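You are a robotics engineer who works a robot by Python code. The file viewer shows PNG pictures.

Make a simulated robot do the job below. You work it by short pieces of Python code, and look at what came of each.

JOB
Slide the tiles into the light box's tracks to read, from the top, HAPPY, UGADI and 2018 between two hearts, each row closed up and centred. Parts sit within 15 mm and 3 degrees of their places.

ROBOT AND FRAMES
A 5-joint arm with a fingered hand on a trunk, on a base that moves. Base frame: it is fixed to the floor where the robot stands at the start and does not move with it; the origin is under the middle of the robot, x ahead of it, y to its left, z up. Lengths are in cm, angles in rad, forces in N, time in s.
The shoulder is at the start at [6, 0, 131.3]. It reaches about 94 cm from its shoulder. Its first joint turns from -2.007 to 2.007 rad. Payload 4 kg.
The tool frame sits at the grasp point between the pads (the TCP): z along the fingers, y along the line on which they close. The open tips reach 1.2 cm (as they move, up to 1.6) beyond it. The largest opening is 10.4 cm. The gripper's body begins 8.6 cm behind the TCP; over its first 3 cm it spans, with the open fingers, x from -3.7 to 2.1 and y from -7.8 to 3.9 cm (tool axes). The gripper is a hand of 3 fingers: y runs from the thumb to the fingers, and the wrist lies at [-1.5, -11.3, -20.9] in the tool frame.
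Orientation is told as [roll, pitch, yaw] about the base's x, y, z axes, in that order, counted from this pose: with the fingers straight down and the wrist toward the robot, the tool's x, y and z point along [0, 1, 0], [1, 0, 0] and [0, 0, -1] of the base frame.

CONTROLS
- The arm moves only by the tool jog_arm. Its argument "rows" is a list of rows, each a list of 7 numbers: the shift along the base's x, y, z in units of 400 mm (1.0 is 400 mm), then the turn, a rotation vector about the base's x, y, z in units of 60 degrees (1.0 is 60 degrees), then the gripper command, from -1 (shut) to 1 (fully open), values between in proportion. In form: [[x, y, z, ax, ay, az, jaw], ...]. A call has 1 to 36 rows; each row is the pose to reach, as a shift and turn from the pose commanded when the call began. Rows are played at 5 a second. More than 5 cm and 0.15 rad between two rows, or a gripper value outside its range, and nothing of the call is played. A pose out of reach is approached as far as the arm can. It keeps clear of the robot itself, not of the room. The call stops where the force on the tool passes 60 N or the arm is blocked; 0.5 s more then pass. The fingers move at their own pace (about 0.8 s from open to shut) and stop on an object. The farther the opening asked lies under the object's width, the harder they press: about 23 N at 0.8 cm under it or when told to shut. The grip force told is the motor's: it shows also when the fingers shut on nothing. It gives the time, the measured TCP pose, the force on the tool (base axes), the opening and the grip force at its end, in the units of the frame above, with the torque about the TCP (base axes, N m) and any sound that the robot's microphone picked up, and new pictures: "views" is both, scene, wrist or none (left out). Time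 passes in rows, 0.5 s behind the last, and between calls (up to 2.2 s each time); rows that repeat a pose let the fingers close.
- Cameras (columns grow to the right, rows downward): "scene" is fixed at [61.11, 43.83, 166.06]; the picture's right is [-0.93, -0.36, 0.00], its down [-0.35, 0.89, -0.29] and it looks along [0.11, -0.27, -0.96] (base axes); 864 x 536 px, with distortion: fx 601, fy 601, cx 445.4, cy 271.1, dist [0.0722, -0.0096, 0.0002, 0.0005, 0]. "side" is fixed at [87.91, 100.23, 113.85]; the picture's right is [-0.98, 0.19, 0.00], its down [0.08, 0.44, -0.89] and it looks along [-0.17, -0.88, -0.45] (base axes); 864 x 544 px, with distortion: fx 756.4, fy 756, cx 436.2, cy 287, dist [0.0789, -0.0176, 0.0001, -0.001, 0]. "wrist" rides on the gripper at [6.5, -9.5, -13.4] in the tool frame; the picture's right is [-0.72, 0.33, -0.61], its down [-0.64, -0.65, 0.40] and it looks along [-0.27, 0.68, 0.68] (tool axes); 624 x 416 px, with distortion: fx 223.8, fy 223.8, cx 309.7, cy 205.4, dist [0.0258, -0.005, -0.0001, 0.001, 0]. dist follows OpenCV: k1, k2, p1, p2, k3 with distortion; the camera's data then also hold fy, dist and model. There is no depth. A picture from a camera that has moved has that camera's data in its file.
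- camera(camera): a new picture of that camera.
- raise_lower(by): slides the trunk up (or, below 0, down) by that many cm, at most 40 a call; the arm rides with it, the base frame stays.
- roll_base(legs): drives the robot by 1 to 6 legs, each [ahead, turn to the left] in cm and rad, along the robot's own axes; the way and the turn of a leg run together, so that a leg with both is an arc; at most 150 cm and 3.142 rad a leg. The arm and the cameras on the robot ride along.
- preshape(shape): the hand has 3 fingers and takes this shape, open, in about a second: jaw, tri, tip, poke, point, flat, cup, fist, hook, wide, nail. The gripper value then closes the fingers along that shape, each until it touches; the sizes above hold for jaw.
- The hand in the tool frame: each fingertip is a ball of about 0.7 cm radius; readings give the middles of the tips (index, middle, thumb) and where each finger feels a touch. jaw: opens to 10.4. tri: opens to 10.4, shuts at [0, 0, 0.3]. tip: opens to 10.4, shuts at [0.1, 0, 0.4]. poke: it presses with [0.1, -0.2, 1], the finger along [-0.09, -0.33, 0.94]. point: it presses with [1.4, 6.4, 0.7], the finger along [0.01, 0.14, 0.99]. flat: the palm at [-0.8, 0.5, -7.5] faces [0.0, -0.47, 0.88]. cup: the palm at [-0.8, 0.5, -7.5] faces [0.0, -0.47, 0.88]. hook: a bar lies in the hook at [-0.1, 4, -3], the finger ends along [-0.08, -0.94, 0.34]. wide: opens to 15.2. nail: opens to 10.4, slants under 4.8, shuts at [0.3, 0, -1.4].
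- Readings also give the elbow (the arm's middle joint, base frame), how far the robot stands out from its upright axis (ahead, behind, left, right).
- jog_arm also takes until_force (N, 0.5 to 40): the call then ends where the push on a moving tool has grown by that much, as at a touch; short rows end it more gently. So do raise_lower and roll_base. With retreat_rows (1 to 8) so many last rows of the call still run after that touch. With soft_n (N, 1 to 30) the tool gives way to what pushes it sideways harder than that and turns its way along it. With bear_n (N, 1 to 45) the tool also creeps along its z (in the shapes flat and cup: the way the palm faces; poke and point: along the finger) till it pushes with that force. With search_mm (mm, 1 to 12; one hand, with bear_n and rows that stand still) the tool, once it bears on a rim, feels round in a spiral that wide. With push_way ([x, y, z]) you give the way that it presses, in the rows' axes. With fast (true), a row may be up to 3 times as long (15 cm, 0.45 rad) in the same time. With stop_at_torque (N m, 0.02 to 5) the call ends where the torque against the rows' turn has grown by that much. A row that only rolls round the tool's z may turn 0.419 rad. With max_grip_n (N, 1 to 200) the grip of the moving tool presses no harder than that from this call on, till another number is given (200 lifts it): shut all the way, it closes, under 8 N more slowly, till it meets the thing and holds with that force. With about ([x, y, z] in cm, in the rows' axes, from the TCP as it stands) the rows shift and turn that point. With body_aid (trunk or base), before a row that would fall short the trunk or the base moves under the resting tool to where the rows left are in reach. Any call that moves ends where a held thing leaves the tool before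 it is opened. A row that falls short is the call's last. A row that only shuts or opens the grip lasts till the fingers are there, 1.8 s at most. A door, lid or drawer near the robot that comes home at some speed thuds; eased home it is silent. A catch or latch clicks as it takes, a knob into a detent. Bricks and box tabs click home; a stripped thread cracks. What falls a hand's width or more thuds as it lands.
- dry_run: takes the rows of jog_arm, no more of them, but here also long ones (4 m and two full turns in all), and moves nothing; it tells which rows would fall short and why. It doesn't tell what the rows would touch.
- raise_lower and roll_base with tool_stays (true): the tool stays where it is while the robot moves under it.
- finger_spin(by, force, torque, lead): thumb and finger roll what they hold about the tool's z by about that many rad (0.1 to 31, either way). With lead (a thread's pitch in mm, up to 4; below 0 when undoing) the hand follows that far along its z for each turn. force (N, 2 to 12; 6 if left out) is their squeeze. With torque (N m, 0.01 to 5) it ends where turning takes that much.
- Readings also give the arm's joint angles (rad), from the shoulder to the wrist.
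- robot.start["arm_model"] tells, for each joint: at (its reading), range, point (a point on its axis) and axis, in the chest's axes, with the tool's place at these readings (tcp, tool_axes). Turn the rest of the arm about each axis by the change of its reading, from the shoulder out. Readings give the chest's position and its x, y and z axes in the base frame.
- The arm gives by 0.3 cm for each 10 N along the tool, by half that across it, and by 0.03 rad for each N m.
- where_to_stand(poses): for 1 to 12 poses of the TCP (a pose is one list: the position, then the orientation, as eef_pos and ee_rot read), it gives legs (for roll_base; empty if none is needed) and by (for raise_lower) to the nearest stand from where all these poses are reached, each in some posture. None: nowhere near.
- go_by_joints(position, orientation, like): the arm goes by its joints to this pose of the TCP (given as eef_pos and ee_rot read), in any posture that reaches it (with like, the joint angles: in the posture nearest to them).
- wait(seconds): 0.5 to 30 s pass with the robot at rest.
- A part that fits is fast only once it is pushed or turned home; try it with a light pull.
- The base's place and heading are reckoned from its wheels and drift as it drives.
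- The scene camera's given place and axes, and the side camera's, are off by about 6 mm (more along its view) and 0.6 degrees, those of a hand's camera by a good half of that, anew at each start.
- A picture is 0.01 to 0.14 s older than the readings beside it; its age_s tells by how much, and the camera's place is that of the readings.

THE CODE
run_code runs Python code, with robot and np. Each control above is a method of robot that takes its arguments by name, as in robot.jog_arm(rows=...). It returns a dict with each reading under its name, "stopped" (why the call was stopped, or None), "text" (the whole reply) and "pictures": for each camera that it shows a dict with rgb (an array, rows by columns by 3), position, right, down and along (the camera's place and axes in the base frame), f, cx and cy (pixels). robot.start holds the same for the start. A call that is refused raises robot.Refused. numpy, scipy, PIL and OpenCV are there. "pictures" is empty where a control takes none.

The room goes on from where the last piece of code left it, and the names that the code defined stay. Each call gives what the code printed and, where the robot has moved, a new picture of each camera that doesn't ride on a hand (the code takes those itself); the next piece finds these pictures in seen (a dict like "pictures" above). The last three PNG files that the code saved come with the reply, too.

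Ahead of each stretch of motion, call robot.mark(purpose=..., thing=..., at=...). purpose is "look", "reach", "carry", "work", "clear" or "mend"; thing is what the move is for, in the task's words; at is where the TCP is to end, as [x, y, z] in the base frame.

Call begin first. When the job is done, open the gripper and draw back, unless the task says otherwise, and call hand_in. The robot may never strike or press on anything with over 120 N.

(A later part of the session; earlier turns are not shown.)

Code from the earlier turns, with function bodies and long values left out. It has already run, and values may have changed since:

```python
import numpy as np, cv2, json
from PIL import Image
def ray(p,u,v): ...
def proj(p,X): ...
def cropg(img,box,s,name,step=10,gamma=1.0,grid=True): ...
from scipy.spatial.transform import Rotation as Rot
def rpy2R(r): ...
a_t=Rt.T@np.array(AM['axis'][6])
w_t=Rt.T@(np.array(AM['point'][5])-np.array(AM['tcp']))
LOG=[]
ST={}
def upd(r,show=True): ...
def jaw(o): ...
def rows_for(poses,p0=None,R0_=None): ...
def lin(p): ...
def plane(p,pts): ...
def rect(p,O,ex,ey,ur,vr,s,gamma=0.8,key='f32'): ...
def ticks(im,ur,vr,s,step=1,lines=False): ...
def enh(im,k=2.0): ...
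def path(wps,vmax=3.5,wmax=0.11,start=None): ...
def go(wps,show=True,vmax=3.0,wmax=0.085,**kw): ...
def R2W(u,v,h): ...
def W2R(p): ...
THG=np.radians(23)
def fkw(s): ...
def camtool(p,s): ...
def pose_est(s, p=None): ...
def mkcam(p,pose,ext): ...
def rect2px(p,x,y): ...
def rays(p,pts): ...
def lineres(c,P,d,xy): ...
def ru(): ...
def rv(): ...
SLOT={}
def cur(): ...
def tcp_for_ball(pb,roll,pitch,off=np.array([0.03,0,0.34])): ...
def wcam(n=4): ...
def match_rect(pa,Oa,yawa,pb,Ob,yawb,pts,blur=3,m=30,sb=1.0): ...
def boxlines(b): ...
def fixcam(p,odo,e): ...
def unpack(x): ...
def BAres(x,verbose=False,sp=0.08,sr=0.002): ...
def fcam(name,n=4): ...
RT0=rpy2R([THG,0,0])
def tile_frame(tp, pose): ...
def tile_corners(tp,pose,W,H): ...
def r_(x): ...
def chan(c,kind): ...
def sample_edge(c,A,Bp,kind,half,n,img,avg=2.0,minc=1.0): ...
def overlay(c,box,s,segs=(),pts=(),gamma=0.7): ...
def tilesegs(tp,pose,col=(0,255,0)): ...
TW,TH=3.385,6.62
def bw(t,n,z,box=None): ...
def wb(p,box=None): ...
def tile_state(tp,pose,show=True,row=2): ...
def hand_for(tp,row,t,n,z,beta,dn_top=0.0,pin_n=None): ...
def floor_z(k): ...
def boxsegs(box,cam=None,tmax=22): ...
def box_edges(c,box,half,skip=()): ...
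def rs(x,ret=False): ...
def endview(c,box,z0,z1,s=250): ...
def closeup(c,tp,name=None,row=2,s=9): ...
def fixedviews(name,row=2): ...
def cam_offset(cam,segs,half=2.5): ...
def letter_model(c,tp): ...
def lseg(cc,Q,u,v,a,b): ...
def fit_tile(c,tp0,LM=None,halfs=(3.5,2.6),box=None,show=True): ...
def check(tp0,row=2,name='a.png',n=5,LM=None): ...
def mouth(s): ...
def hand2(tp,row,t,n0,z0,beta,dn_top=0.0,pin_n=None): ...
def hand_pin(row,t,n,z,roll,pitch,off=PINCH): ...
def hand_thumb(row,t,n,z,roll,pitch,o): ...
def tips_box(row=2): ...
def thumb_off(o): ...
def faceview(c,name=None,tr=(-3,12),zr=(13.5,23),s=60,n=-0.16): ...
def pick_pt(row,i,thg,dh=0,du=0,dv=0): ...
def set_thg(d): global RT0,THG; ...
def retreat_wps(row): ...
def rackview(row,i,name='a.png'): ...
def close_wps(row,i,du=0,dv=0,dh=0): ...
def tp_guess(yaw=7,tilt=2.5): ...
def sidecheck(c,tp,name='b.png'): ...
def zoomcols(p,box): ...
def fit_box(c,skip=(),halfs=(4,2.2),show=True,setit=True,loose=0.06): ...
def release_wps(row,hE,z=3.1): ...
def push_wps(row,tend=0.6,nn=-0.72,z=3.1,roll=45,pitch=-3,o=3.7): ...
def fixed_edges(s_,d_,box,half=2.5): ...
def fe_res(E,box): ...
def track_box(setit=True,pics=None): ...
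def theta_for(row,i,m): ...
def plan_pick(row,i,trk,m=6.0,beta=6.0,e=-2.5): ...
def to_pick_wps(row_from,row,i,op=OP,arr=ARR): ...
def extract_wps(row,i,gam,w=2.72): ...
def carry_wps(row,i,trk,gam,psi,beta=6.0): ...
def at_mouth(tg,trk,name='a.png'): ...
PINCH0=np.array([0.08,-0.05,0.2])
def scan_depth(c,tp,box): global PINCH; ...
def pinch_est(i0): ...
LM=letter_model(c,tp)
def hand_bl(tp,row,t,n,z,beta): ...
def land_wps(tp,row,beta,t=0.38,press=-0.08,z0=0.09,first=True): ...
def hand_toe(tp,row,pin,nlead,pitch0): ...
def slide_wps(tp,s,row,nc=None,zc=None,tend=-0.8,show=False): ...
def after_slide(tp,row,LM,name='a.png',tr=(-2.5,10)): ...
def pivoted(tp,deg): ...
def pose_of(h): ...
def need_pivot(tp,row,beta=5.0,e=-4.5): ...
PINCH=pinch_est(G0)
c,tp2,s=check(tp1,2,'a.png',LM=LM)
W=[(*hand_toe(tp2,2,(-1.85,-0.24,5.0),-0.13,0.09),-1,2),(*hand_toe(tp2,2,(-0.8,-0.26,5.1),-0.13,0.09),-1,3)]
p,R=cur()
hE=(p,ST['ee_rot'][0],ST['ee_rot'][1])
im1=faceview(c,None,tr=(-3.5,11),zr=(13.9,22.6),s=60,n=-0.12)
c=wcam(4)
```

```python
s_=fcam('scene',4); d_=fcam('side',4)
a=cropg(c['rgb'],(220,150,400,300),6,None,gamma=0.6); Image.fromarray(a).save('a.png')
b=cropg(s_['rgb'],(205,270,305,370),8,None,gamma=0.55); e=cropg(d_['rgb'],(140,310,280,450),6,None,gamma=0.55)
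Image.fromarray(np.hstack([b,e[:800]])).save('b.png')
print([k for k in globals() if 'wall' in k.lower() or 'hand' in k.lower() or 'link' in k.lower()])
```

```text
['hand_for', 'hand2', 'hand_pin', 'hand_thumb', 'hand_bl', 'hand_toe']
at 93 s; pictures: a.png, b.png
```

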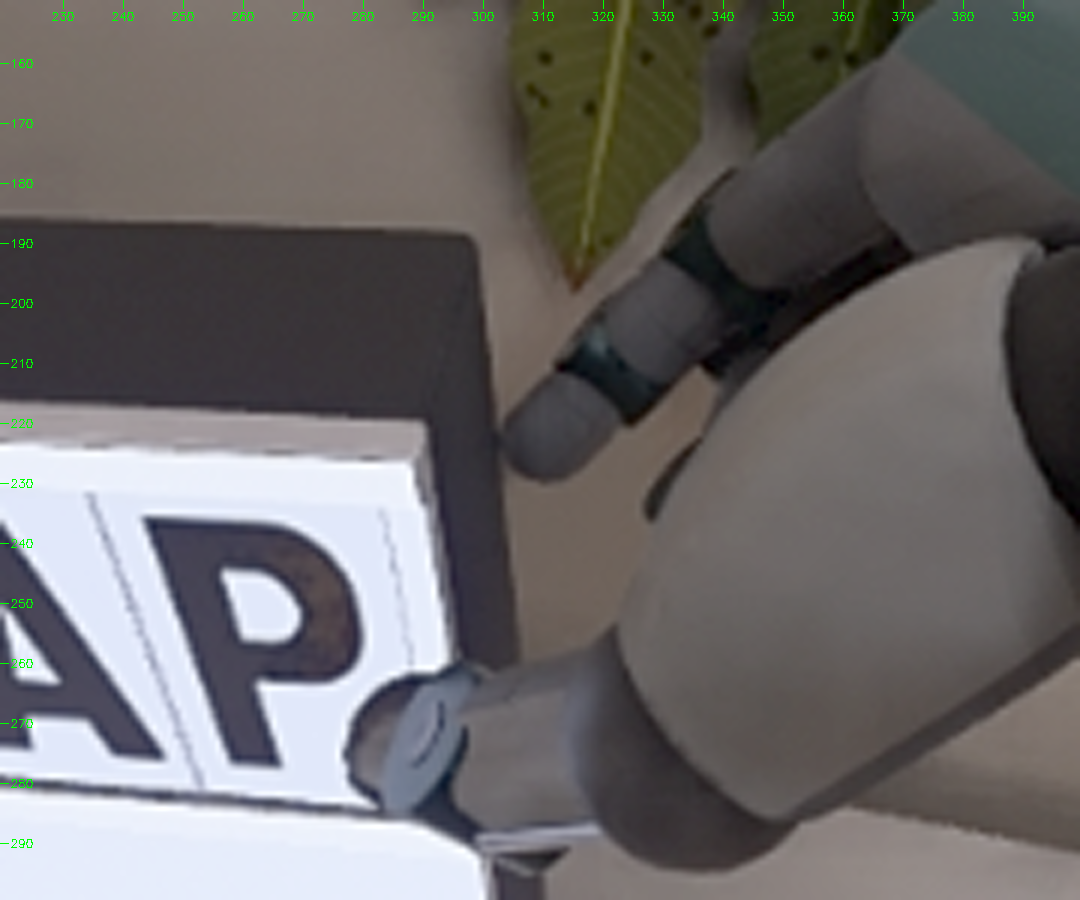

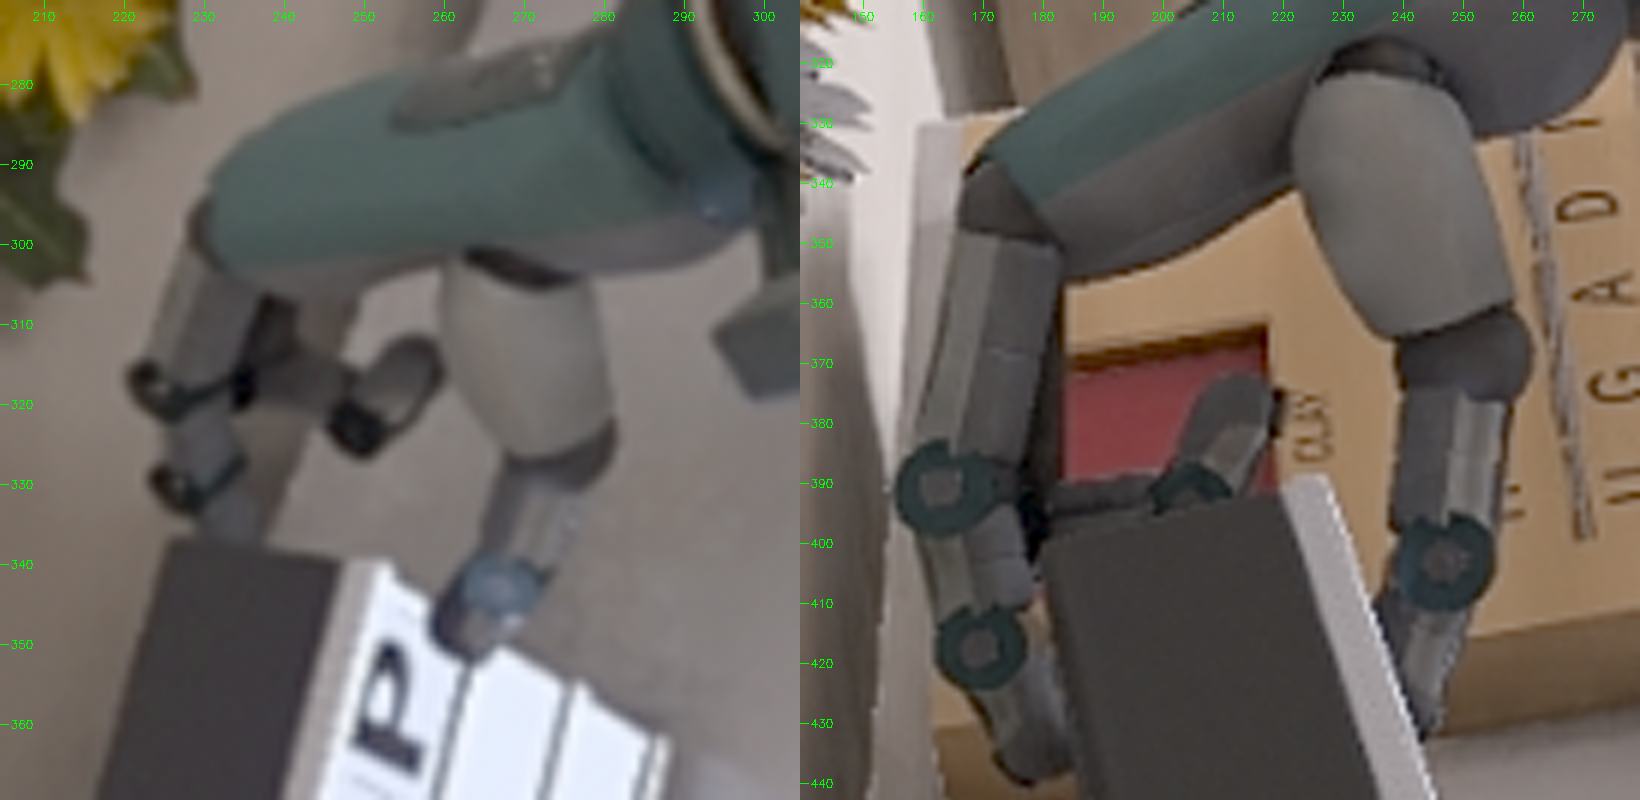

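```python
def tri(obs):
    A=[];b=[]
    for cam,(u,v) in obs:
        o,d=ray(cam,u,v); d=d/np.linalg.norm(d); P=np.eye(3)-np.outer(d,d); A.append(P); b.append(P@o)
    X=np.linalg.lstsq(np.vstack(A),np.concatenate(b),rcond=None)[0]
    return X,[np.round(proj(cam,X)[0]-uv,1) for cam,uv in obs]
a=cv2.resize(c['rgb'],None,fx=2,fy=2,interpolation=cv2.INTER_CUBIC); Image.fromarray(cropg(c['rgb'],(100,0,460,220),4,None,20,gamma=0.6)).save('a.png')
b=cropg(s_['rgb'],(100,240,260,420),5,None,gamma=0.5); e=cropg(d_['rgb'],(20,330,180,510),5,None,gamma=0.5)
Image.fromarray(np.hstack([b,e])).save('b.png')
```

```text
at 93 s; pictures: a.png, b.png
```

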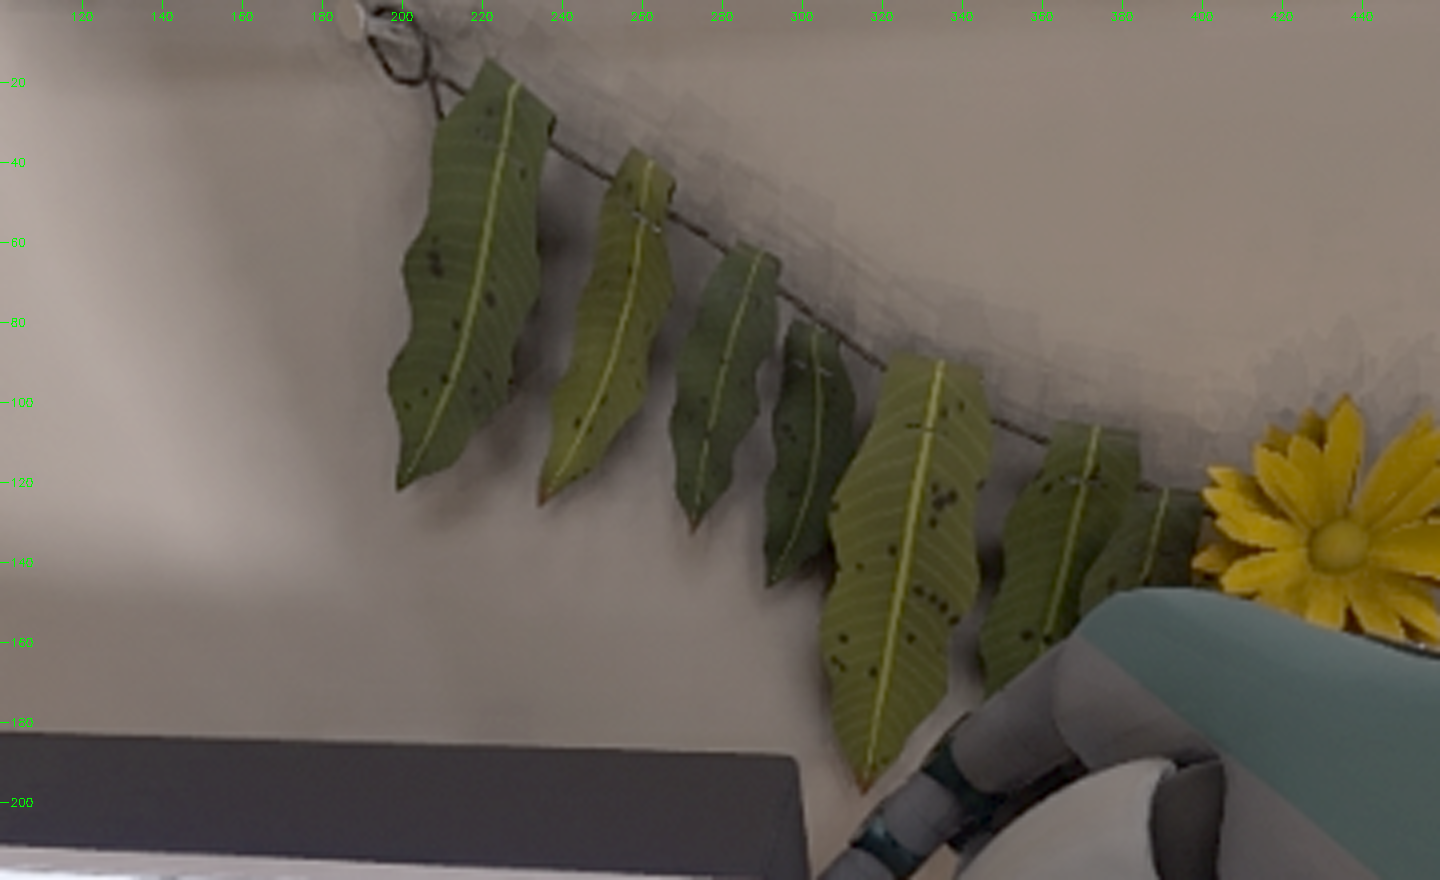

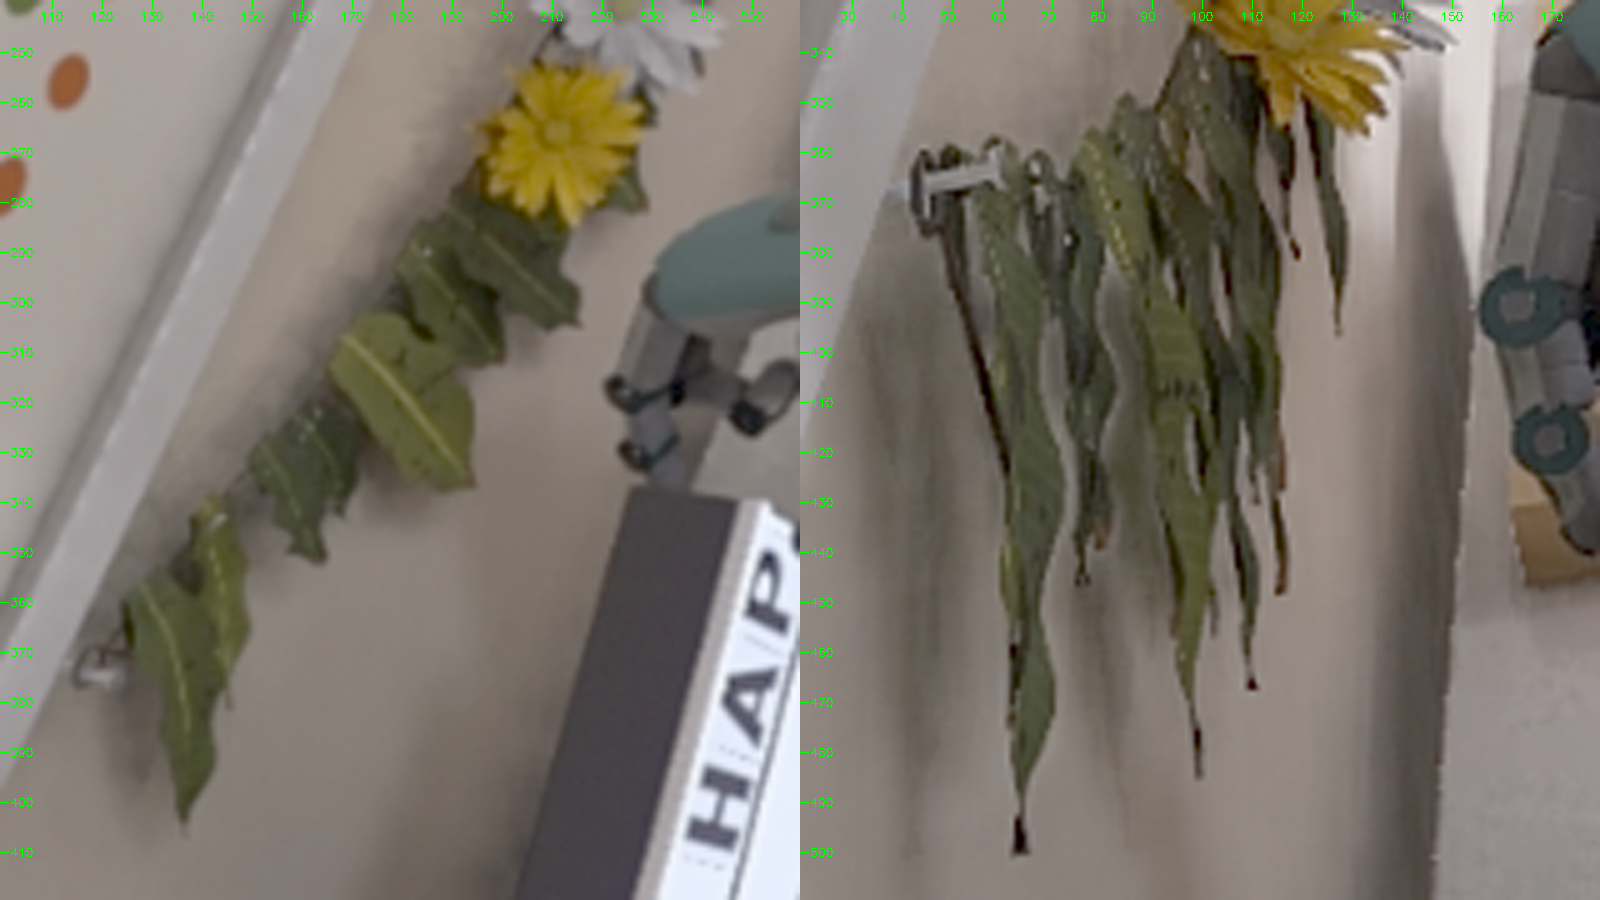

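```python
p,R=cur()
for nm,obs in [('leaf1',[(c,(199,122)),(s_,(136.5,406)),(d_,(63.7,500))]),('leaf5',[(c,(315.5,198)),(s_,(194.5,337)),(d_,(110,467))]),
               ('flower',[(c,(434,136)),(s_,(211,265.5))]),('idxPIP',[(s_,(223,318)),(d_,(163,390.5))]),('idxDIP',[(s_,(226.5,330.5)),(d_,(169.5,417))]),
               ('midDIP',[(s_,(249.5,323)),(d_,(205,394))]),('midtip',[(s_,(256.5,314.5)),(d_,(212,377))]),('thIP',[(s_,(267,343)),(d_,(247,403))]),('thMCP',[(s_,(274,327)),(d_,(250,370))]),('idxMCP',[(s_,(233,299)),(d_,(174,343))])]:
    X,e=tri(obs); print(nm,wb(X),'tool',R.T@(X-p),e)
print(a_t,w_t)
```

```text
leaf1 [12.18 12.97 23.98] tool [14.14  8.61  6.6 ] [array([ 1.3, -0.3]), array([-0.7,  0.7]), array([ 2. , -0.3])]
leaf5 [-0.27 10.74 16.27] tool [-0.26  8.71  3.12] [array([-0.5, -3.3]), array([ 2.2, -1. ]), array([0., 3.])]
flower [-10.31   8.15  24.29] tool [-1.91  8.69 -9.88] [array([1.5, 0. ]), array([-0.4,  0.5])]
idxPIP [-2.9   5.11 21.73] tool [ 1.09  4.03 -3.56] [array([-0.1, -0.1]), array([ 0.2, -0. ])]
idxDIP [-1.38  4.94 19.62] tool [ 0.65  3.45 -1.06] [array([-0.5, -0.3]), array([0.9, 0.1])]
midDIP [-3.01  1.43 20.17] tool [-0.51  0.39 -3.2 ] [array([-0.4, -0.2]), array([0.7, 0.1])]
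midtip [-4.39  0.42 21.01] tool [-1.   -0.27 -4.93] [array([-0.6, -0.3]), array([1. , 0.2])]
thIP [-0.3  -2.   19.84] tool [ 0.74 -3.55 -1.75] [array([-0.3, -0.2]), array([0.6, 0.1])]
thMCP [-2.67 -3.06 21.9 ] tool [ 0.41 -3.99 -5.02] [array([-0.8, -0.5]), array([1.3, 0.3])]
idxMCP [-5.51  3.21 24.99] tool [ 1.35  2.88 -7.99] [array([-0.9, -0.5]), array([1.6, 0.4])]
[0.  0.6 0.8] [ -1.5  -11.35 -20.93]
at 93 s; pictures: none, as the robot has not moved
```

```python
W=[(*hand_thumb(2,0.35,-0.87,3.1,45,-3,4.5),2),(*hand_thumb(2,0.7,-0.80,3.1,45,-3,4.5),1),(*hand_thumb(2,1.3,-0.80,3.1,45,-3,4.5),2)]
r=go(W,until_force=5)
c=wcam(4); fit_box(c); faceview(c,'a.png',tr=(-3.5,14),zr=(13.9,22.6),s=60,n=-0.12); print(tips_box(2)); track_box(False);
```

```text
t 94.4 p [100.77, 36.9, 69.29] rpy [0.784, -0.05, -0.003] F [-0.4, 0.9, 0.7] open 4.45 grip 0.0 chestz 82.43 ["joints allow a turn about the tool's z of: [0.0, 0.0]"]
   err [0.27 0.09 0.03] [-0.08  0.14  0.05] tips [[0.02, 3.01, 0.4], [-0.91, -0.31, -4.67], [0.01, -3.16, 0.45]] box [ 2.27  2.21 69.29]
box: dn 0.16 dt 0.01 dz -0.01 rot [-0.01 -0.09  0.21] bad: {}
[[ 0.18  5.13  3.36]
 [-3.25  0.86  6.13]
 [ 1.49 -0.89  3.02]]
box moved: n -0.052 t 1.776 yaw -0.82 {}
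at 94 s; pictures: scene, side, a.png
```

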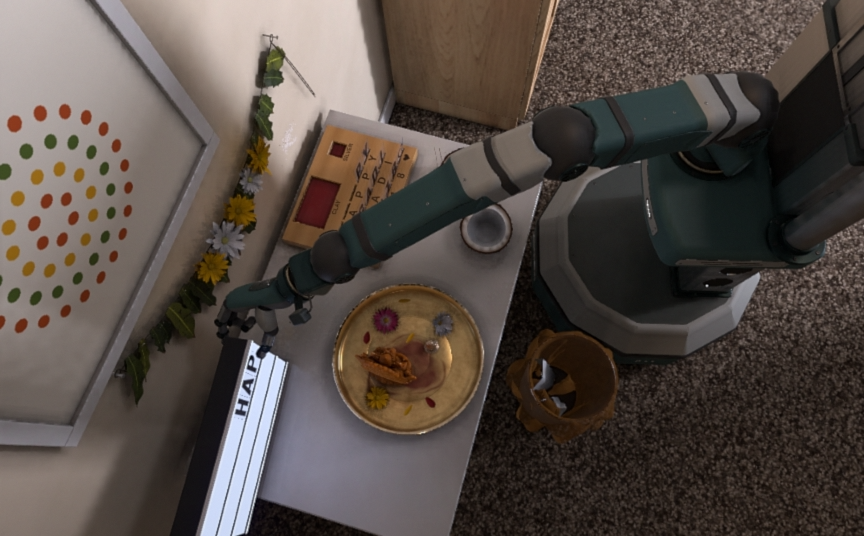

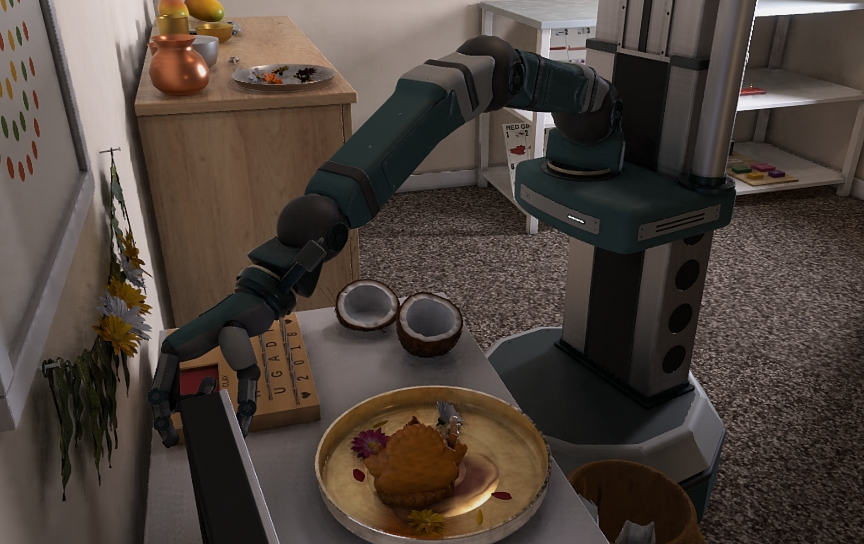

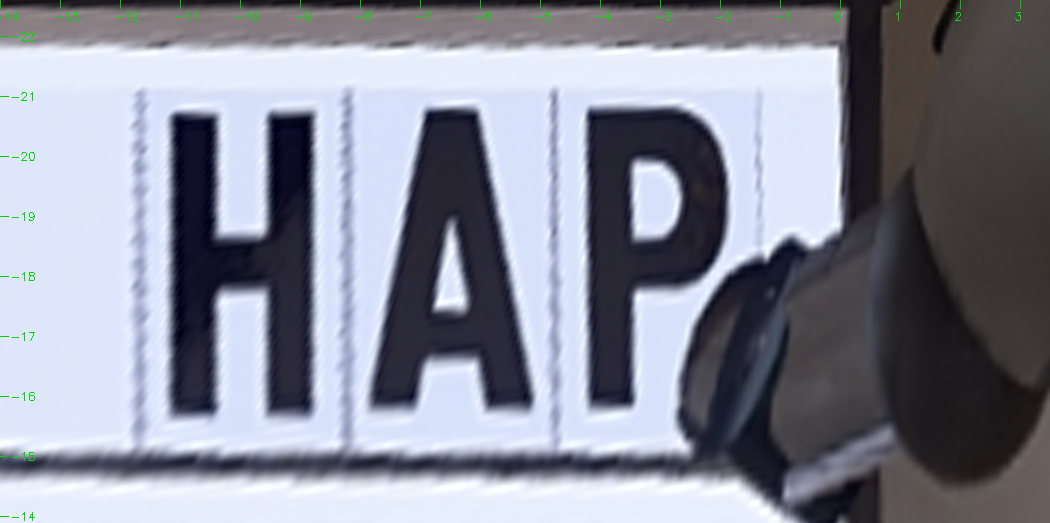

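```python
CMD={}; TLOG=[]
def move(poses,show=True,K=0.5,**kw):
    p0,R0_=(CMD['p'],CMD['R']) if CMD else cur()
    rows=rows_for(poses,p0,R0_)
    r=upd(robot.jog_arm(rows=rows,**kw),show)
    p,q,g=poses[-1]; pe,Re=cur(); Rt=rpy2R(q); dv=Rot.from_matrix(Re@Rt.T).as_rotvec()
    k=K if r['stopped'] is None and np.linalg.norm(pe-p)<0.6 else 1.0
    CMD.update(p=np.array(p)+k*(pe-p),R=Rot.from_rotvec(k*dv).as_matrix()@Rt)
    TLOG.append(dict(i=len(LOG)-1,p0=np.array(p0),R0=R0_,poses=poses,pe=pe,Re=Re,k=k))
    if show: print('   err',np.round(pe-p,2),np.round(np.degrees(dv),2),'tips',r['fingertips'],'stopped',r['stopped'])
    return r
p_,R_=cur(); CMD.update(p=p_-np.array([0.1,0,0]),R=R_)
def release_wps(row,hE,z=3.1):
    return [(*hE,jaw(1.4),1),(*hand_thumb(row,-1.9,-1.7,4.2,38,-2,2.8),2),(*hand_thumb(row,-2.55,-1.0,z+0.2,43,-3,4.2),2),(*hand_thumb(row,-2.5,-0.35,z,45,-3,4.5),1)]
def push_wps(row,tend=1.2,nn=-0.84,z=3.1,roll=45,pitch=-3,o=4.5):
    return [(*hand_thumb(row,-1.1,-0.4,z,roll,pitch,o),2),(*hand_thumb(row,-0.45,nn+0.12,z,roll,pitch,o),1),(*hand_thumb(row,0.1,nn,z,roll,pitch,o),1),(*hand_thumb(row,tend,nn,z,roll,pitch,o),2)]
def retreat_wps(row):
    t=tips_box(row)[2,0]
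    return [(*hand_thumb(row,t-0.05,-1.2,3.1,45,-3,4.5),1),(*hand_thumb(row,-1.6,-1.35,3.1,44,-3,4.5),2)]
def extract_wps(row,i,gam,w=2.72,sb=5.0):
    p,R=cur(); pr=W2R(p+R@PINCH); ch,u,v=SLOT[row,i]; Eu=u-1.88; h=pr[2]+0.95-0.25; g=np.radians(gam+sb)
    D=(w-h*np.sin(g))/np.cos(g); du=min(0.0,Eu+D-pr[0]) if gam>0.5 else 0.0
    print('extract: sideways %.2f'%du)
    return [(p+[0,0,0.8]+ru()*du*0.25,THG,0,-1,2),(p+[0,0,1.0]+ru()*du,THG,0,-1,2),(p+[0,0,1.25]+ru()*du,THG,0,-1,1),(p+[0,0,2.9]+ru()*du,THG,0,-1,2),(p+[0,0,5.3]+ru()*(du-1.5),THG,0,-1,2)]
PINCH=PINCH0.copy()
gam,psi=plan_pick(0,3,2,m=6,beta=5,e=-6)
W=retreat_wps(2)+to_pick_wps(2,0,3,arr=np.array([-0.08,0,0]))
for w in W: print(wb(w[0]),np.degrees(w[1:3]),w[3:])
robot.mark(purpose='reach',thing='second tile P',at=list(map(float,W[-1][0])))
r=go(W); c=rackview(0,3); track_box(True);
```

```text
theta 11.8 gamma 21.5
[ 0.58  1.74 18.33] [45. -3.] (-0.1346153846153847, 1)
[-2.52  1.57 18.33] [44. -3.] (-0.1346153846153847, 2)
[-7.  -1.2 16.5] [36.  0.] (-0.6153846153846154, 3)
[-39.74  -6.97  10.82] [11.81  0.  ] (-0.75, None)
[-41.21  -7.28   8.62] [11.81  0.  ] (-0.75, 2)
[-41.21  -7.29   6.42] [11.81  0.  ] (-0.75, 3)
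t 99.3 p [100.13, -6.02, 57.26] rpy [0.206, -0.007, -0.03] F [-1.1, -0.2, 0.1] open 1.53 grip 0.0 chestz 82.43 ["joints allow a turn about the tool's z of: [0.0, 0.0]"]
   err [ 0.07 -0.15 -0.05] [-0.04 -0.42  0.17] tips [[0.08, 1.39, 0.46], [-0.84, -0.42, -4.68], [-0.02, -1.49, 0.34]] stopped None
pinch in rack [5.54 8.27 3.5 ] slot ('P', 4.31, 8.13) misalign 5.9
box moved: n -0.052 t 1.797 yaw -0.81 {}
at 99 s; pictures: scene, side, a.png
```

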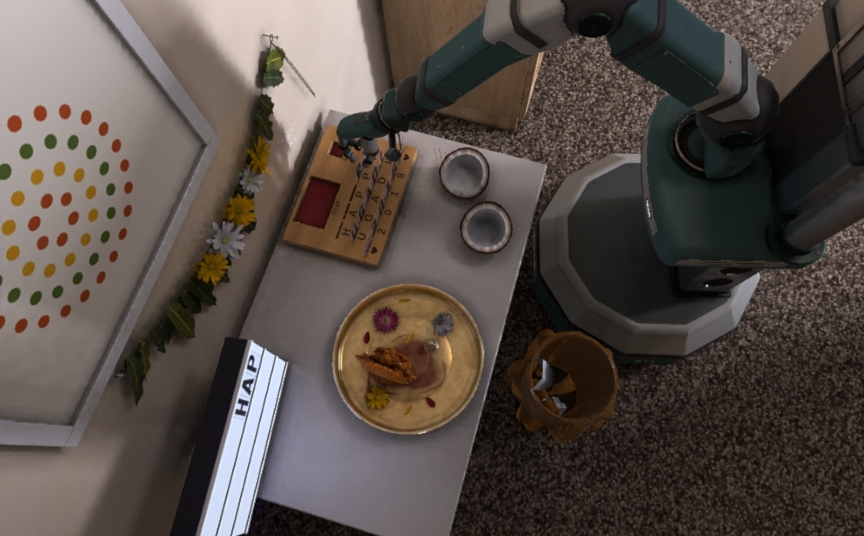

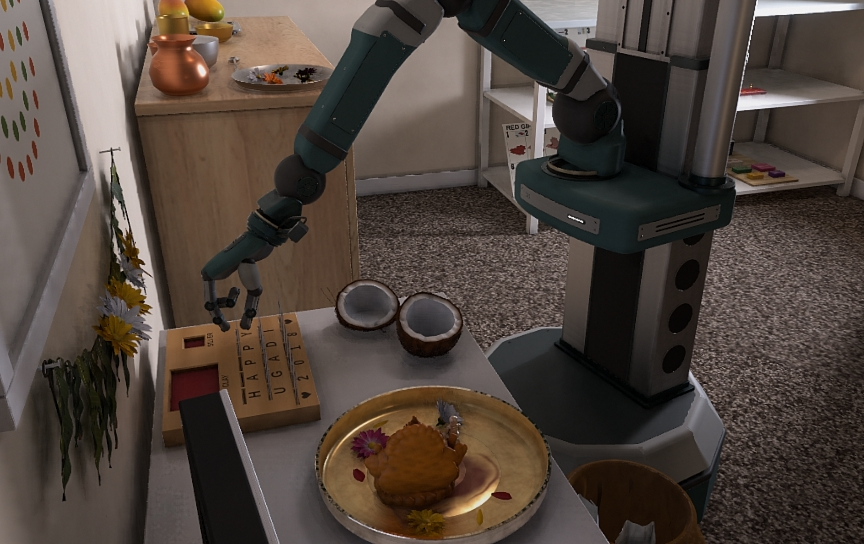

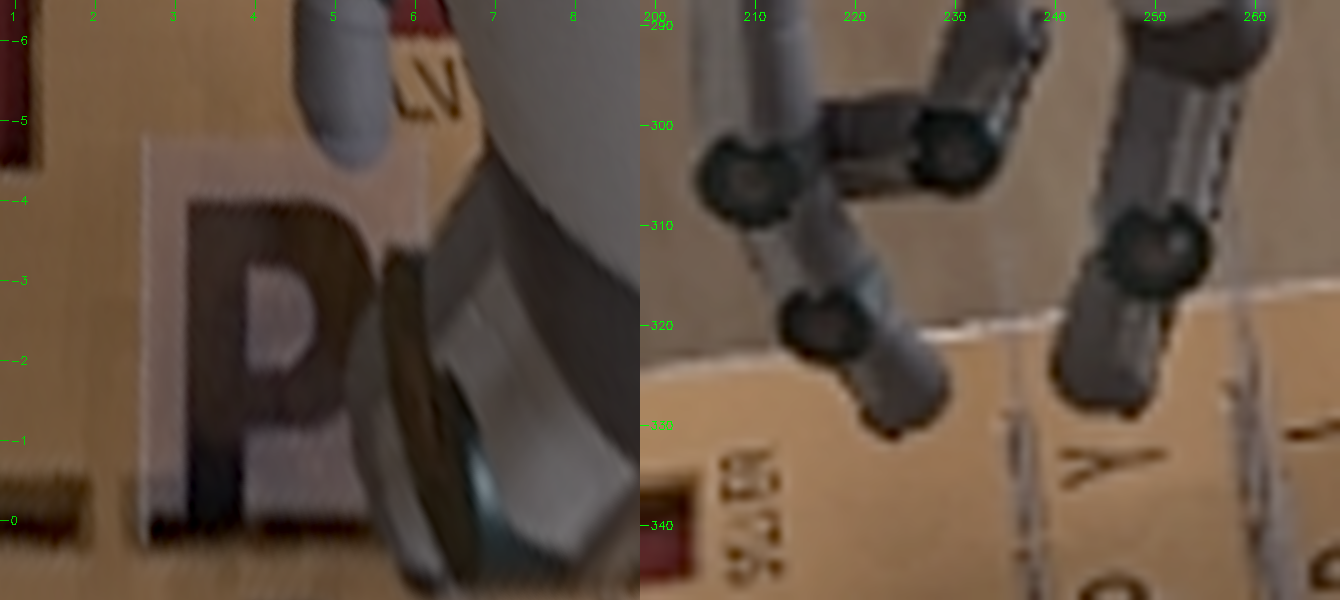

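```python
r=go(close_wps(0,3,dv=-0.03)); G0=len(LOG)-1
c=rackview(0,3); print(pinch_est(G0))
```

```text
t 100.8 p [100.03, -6.05, 57.48] rpy [0.206, -0.008, -0.031] F [0.1, -0.5, -0.8] open 0.01 grip 3.5 chestz 82.43 ['mean force: [-0.09, -0.11, 0.23]', 'touch: [[0.09, 0.07, 0.46], -, [0.07, 0.05, 0.31]]', "joints allow a turn about the tool's z of: [0.0, 0.0]"]
   err [ 0.07 -0.14  0.17] [ 0.   -0.5   0.09] tips [[0.19, 0.62, 0.32], [-0.89, -0.37, -5.08], [-0.01, -0.58, 0.3]] stopped None
pinch in rack [5.53 8.16 3.72] slot ('P', 4.31, 8.13) misalign 6.0
[0.1  0.06 0.36]
at 101 s; pictures: scene, side, a.png
```

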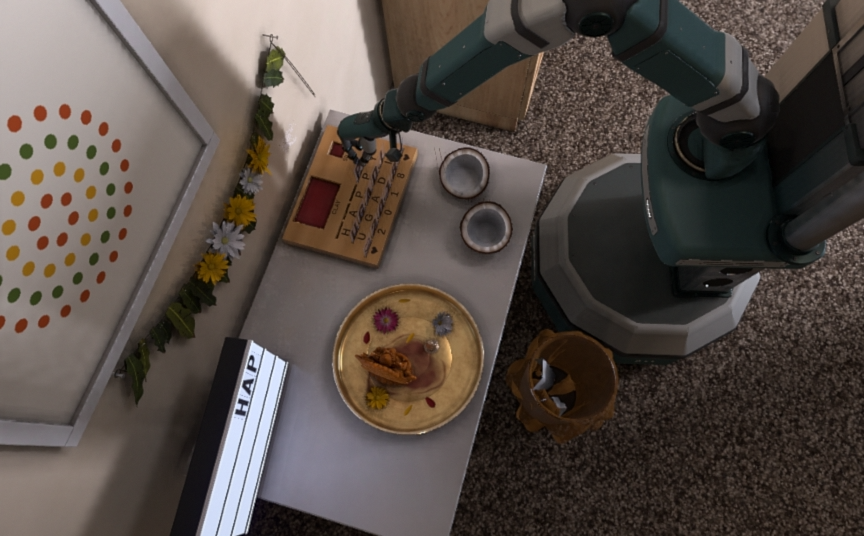

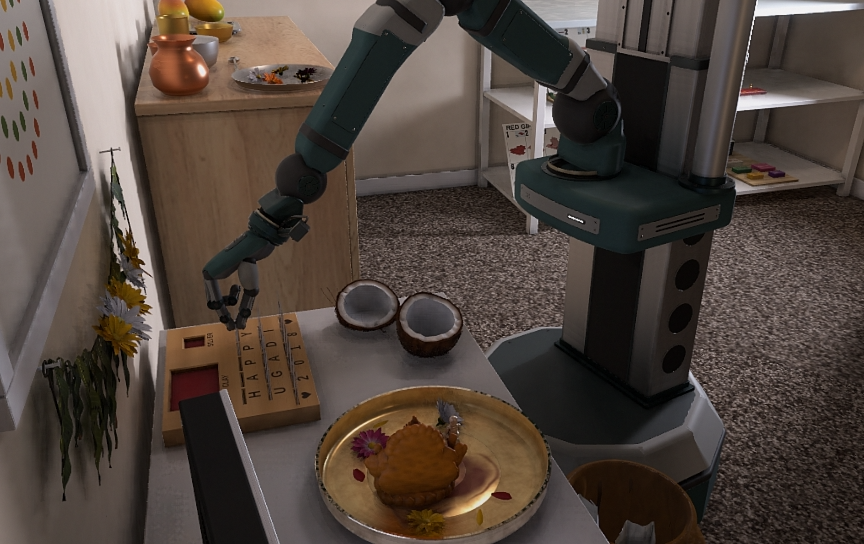

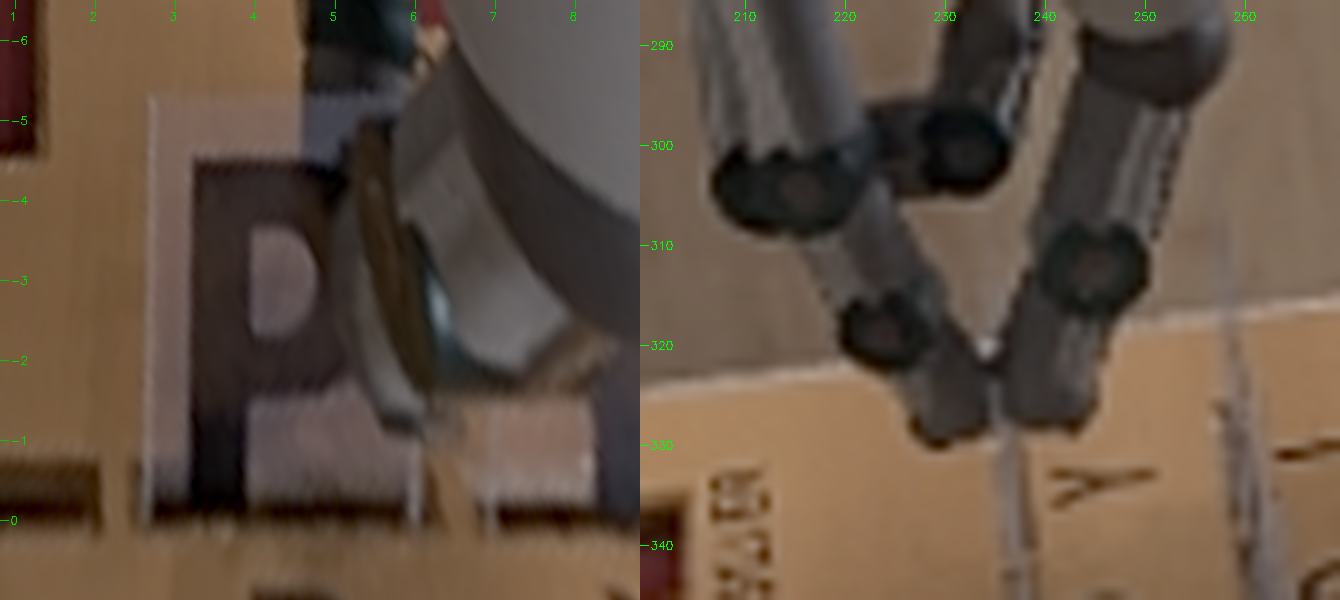

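```python
PINCH=pinch_est(G0)
def extract_wps(row,i,gam,w=None,sb=5.0,lift=1.12):
    p,R=cur(); pr=W2R(p+R@PINCH); ch,u,v=SLOT[row,i]; Eu=u-1.88; h=3.6+lift-0.25; g=np.radians(gam+sb)
    if w is None: w=pr[0]-(u-1.66)
    D=(w-h*np.sin(g))/np.cos(g); du=min(0.0,-0.2+D-w) if gam>0.5 else 0.0
    print('extract: w %.2f sideways %.2f'%(w,du)); p=CMD['p']
    return [(p+[0,0,0.85]+ru()*du*0.2,THG,0,-1,2),(p+[0,0,lift]+ru()*du,THG,0,-1,3 if du<-1.4 else 2),(p+[0,0,lift+0.2]+ru()*du,THG,0,-1,1),(p+[0,0,2.9]+ru()*du,THG,0,-1,2),(p+[0,0,5.3]+ru()*(du-1.5),THG,0,-1,2)]
def carry_wps(row,i,trk,gam,psi,beta=5.0,**k):
    tg=tp_guess(psi); tg[3]=np.radians(-gam); pr=W2R(cur()[0]+cur()[1]@PINCH); w=k.get('w') or pr[0]-(SLOT[row,i][1]-1.66)
    pinA=RT0@PINCH; tg[:3]=pinA+Rot.from_euler('xyz',tg[3:]).as_matrix()@np.array([0,w-TW/2,-(3.31-(5.1-pr[2]))])
    hA=hand2(tg,trk,-1.0,-0.45,0.6,beta); mid=bw(-11.5,-2.4,floor_z(trk)+5.8+(2.5 if trk==0 else 0))
    return extract_wps(row,i,gam,**k)+[(mid,0.35*THG+0.65*hA[1],hA[2]/2,-1,None),(*hA,-1,4)],tg
W,tg=carry_wps(0,3,2,gam,psi)
for w in W: print(wb(w[0]),np.degrees(w[1:3]),w[3:])
robot.mark(purpose='carry',thing='second tile P',at=list(map(float,W[-1][0])))
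r=go(W); PINCH=pinch_est(G0); print(PINCH)
c=wcam(6); fit_box(c); closeup(c,tg,'a.png',2)
```

```text
extract: w 2.84 sideways -2.10
[-40.83  -7.26   7.34] [11.81  0.  ] (-1, 2)
[-39.17  -7.04   7.61] [11.81  0.  ] (-1, 3)
[-39.17  -7.04   7.81] [11.81  0.  ] (-1, 1)
[-39.17  -7.04   9.39] [11.81  0.  ] (-1, 2)
[-37.68  -6.84  11.79] [11.81  0.  ] (-1, 2)
[-11.5   -2.4   20.68] [29.13 -0.11] (-1, None)
[-4.53 -1.05 20.43] [38.45 -0.22] (-1, 4)
t 106.0 p [98.6, 31.34, 71.11] rpy [0.667, 0.0, 0.006] F [-0.1, -0.4, -0.7] open 0.01 grip 3.0 chestz 82.43 ['touch: [[0.06, 0.18, 0.39], -, [0.1, 0.01, 0.36]]', "joints allow a turn about the tool's z of: [0.0, 0.0]"]
   err [-0.01  0.1  -0.2 ] [-0.19  0.22  0.11] tips [[0.19, 0.62, 0.32], [-0.85, -0.4, -5.35], [-0.01, -0.58, 0.3]] stopped None
[0.09 0.07 0.36]
box: dn 0.06 dt -0.11 dz -0.03 rot [ 0.03 -0.12 -0.02] bad: {}
at 106 s; pictures: scene, side, a.png
```

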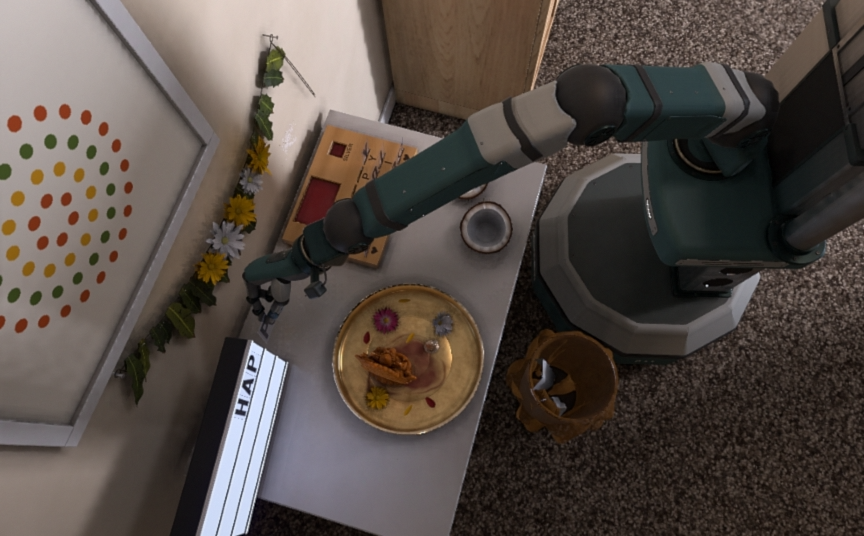

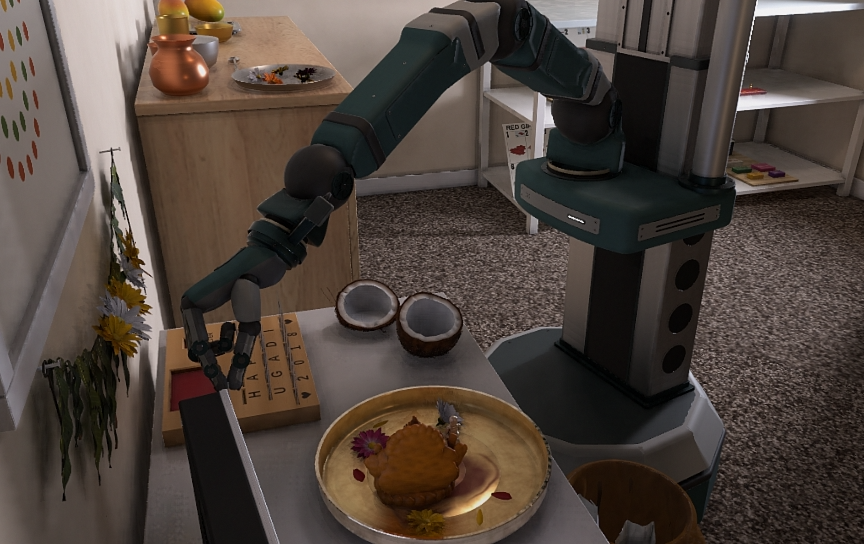

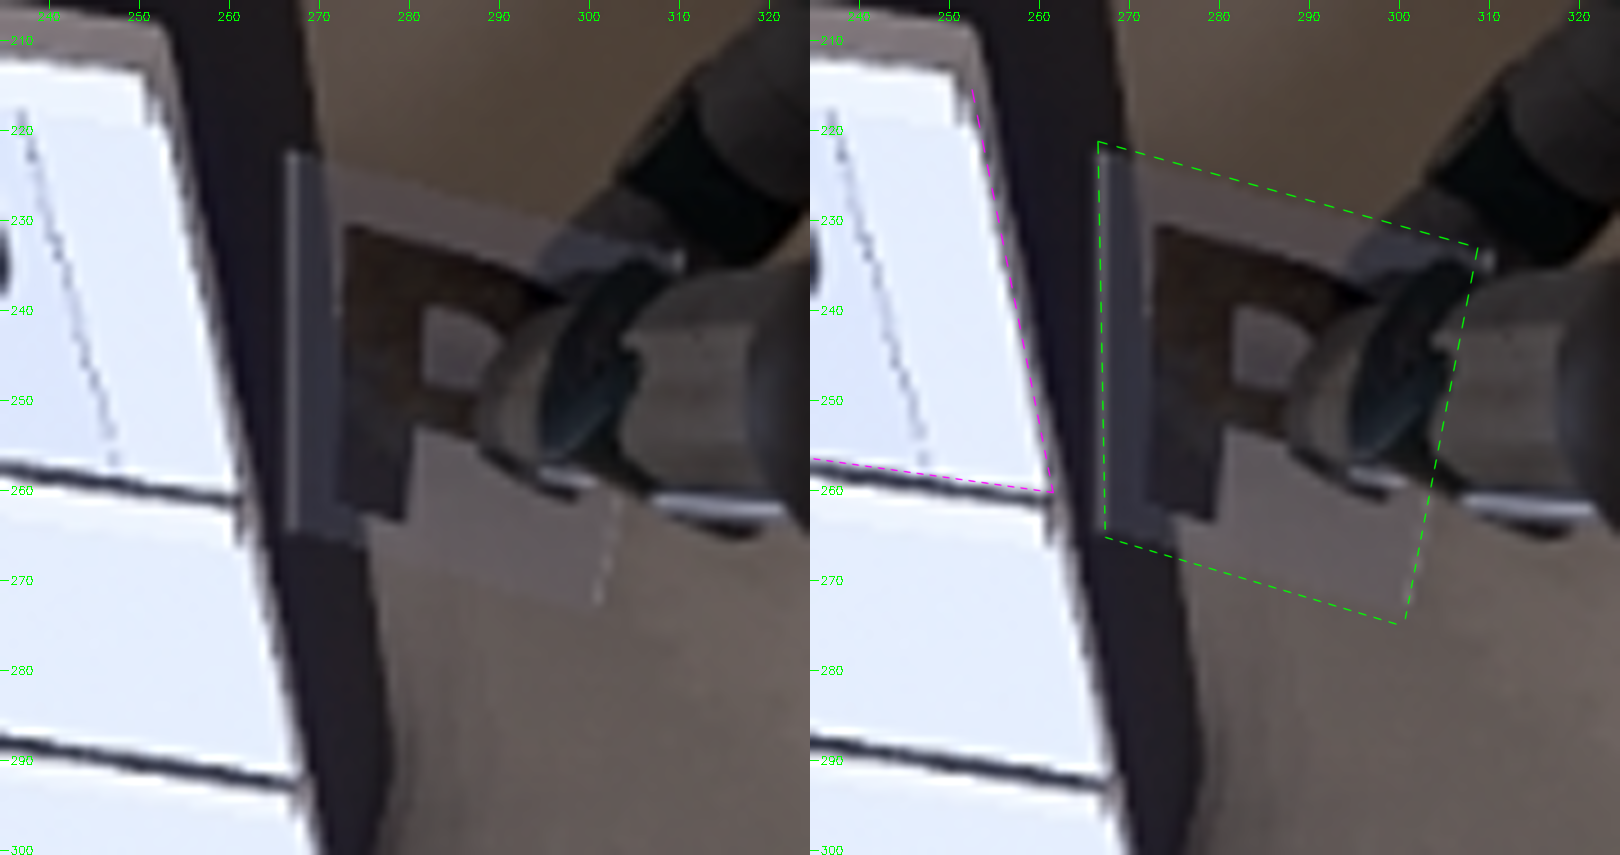

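```python
tp=fit_tile(c,tg,halfs=(4.5,3.5,2.6)); s=tile_state(tp,c['pose'],row=2); closeup(c,tp,'a.png',2); sidecheck(c,tp,'b.png'); LM=letter_model(c,tp); print(len(LM))
for b in (3,4,5):
    h=hand2(tp,2,0.4,-0.1,0.1,b,0.02); tile_state(tp,pose_of(h)); print(np.degrees(h[1:]))
```

```text
tile: in-plane -20.1 tilt 1.8 yaw 6.7 | pinch 0.61 from right, 1.50 from top | mad 0.05 out 0 n [9, 5, 8, 8] 0
  BL [-0.76 -0.59  0.36] TL [-1.45 -0.79  6.94] pinch [-4.05 -0.96  5.15] beta 6.0 toe-out -4.6
21
  BL [ 0.4  -0.08  0.12] TL [ 0.05 -0.08  6.73] pinch [-2.64 -0.2   5.09] beta 3.0 toe-out -2.5
[35.    1.01]
  BL [ 0.4  -0.08  0.13] TL [-0.06 -0.08  6.73] pinch [-2.72 -0.24  5.04] beta 4.0 toe-out -3.3
[36.    1.13]
  BL [ 0.4  -0.07  0.14] TL [-0.18 -0.09  6.73] pinch [-2.81 -0.28  4.99] beta 5.0 toe-out -4.1
[37.    1.25]
at 106 s; pictures: a.png, b.png
```

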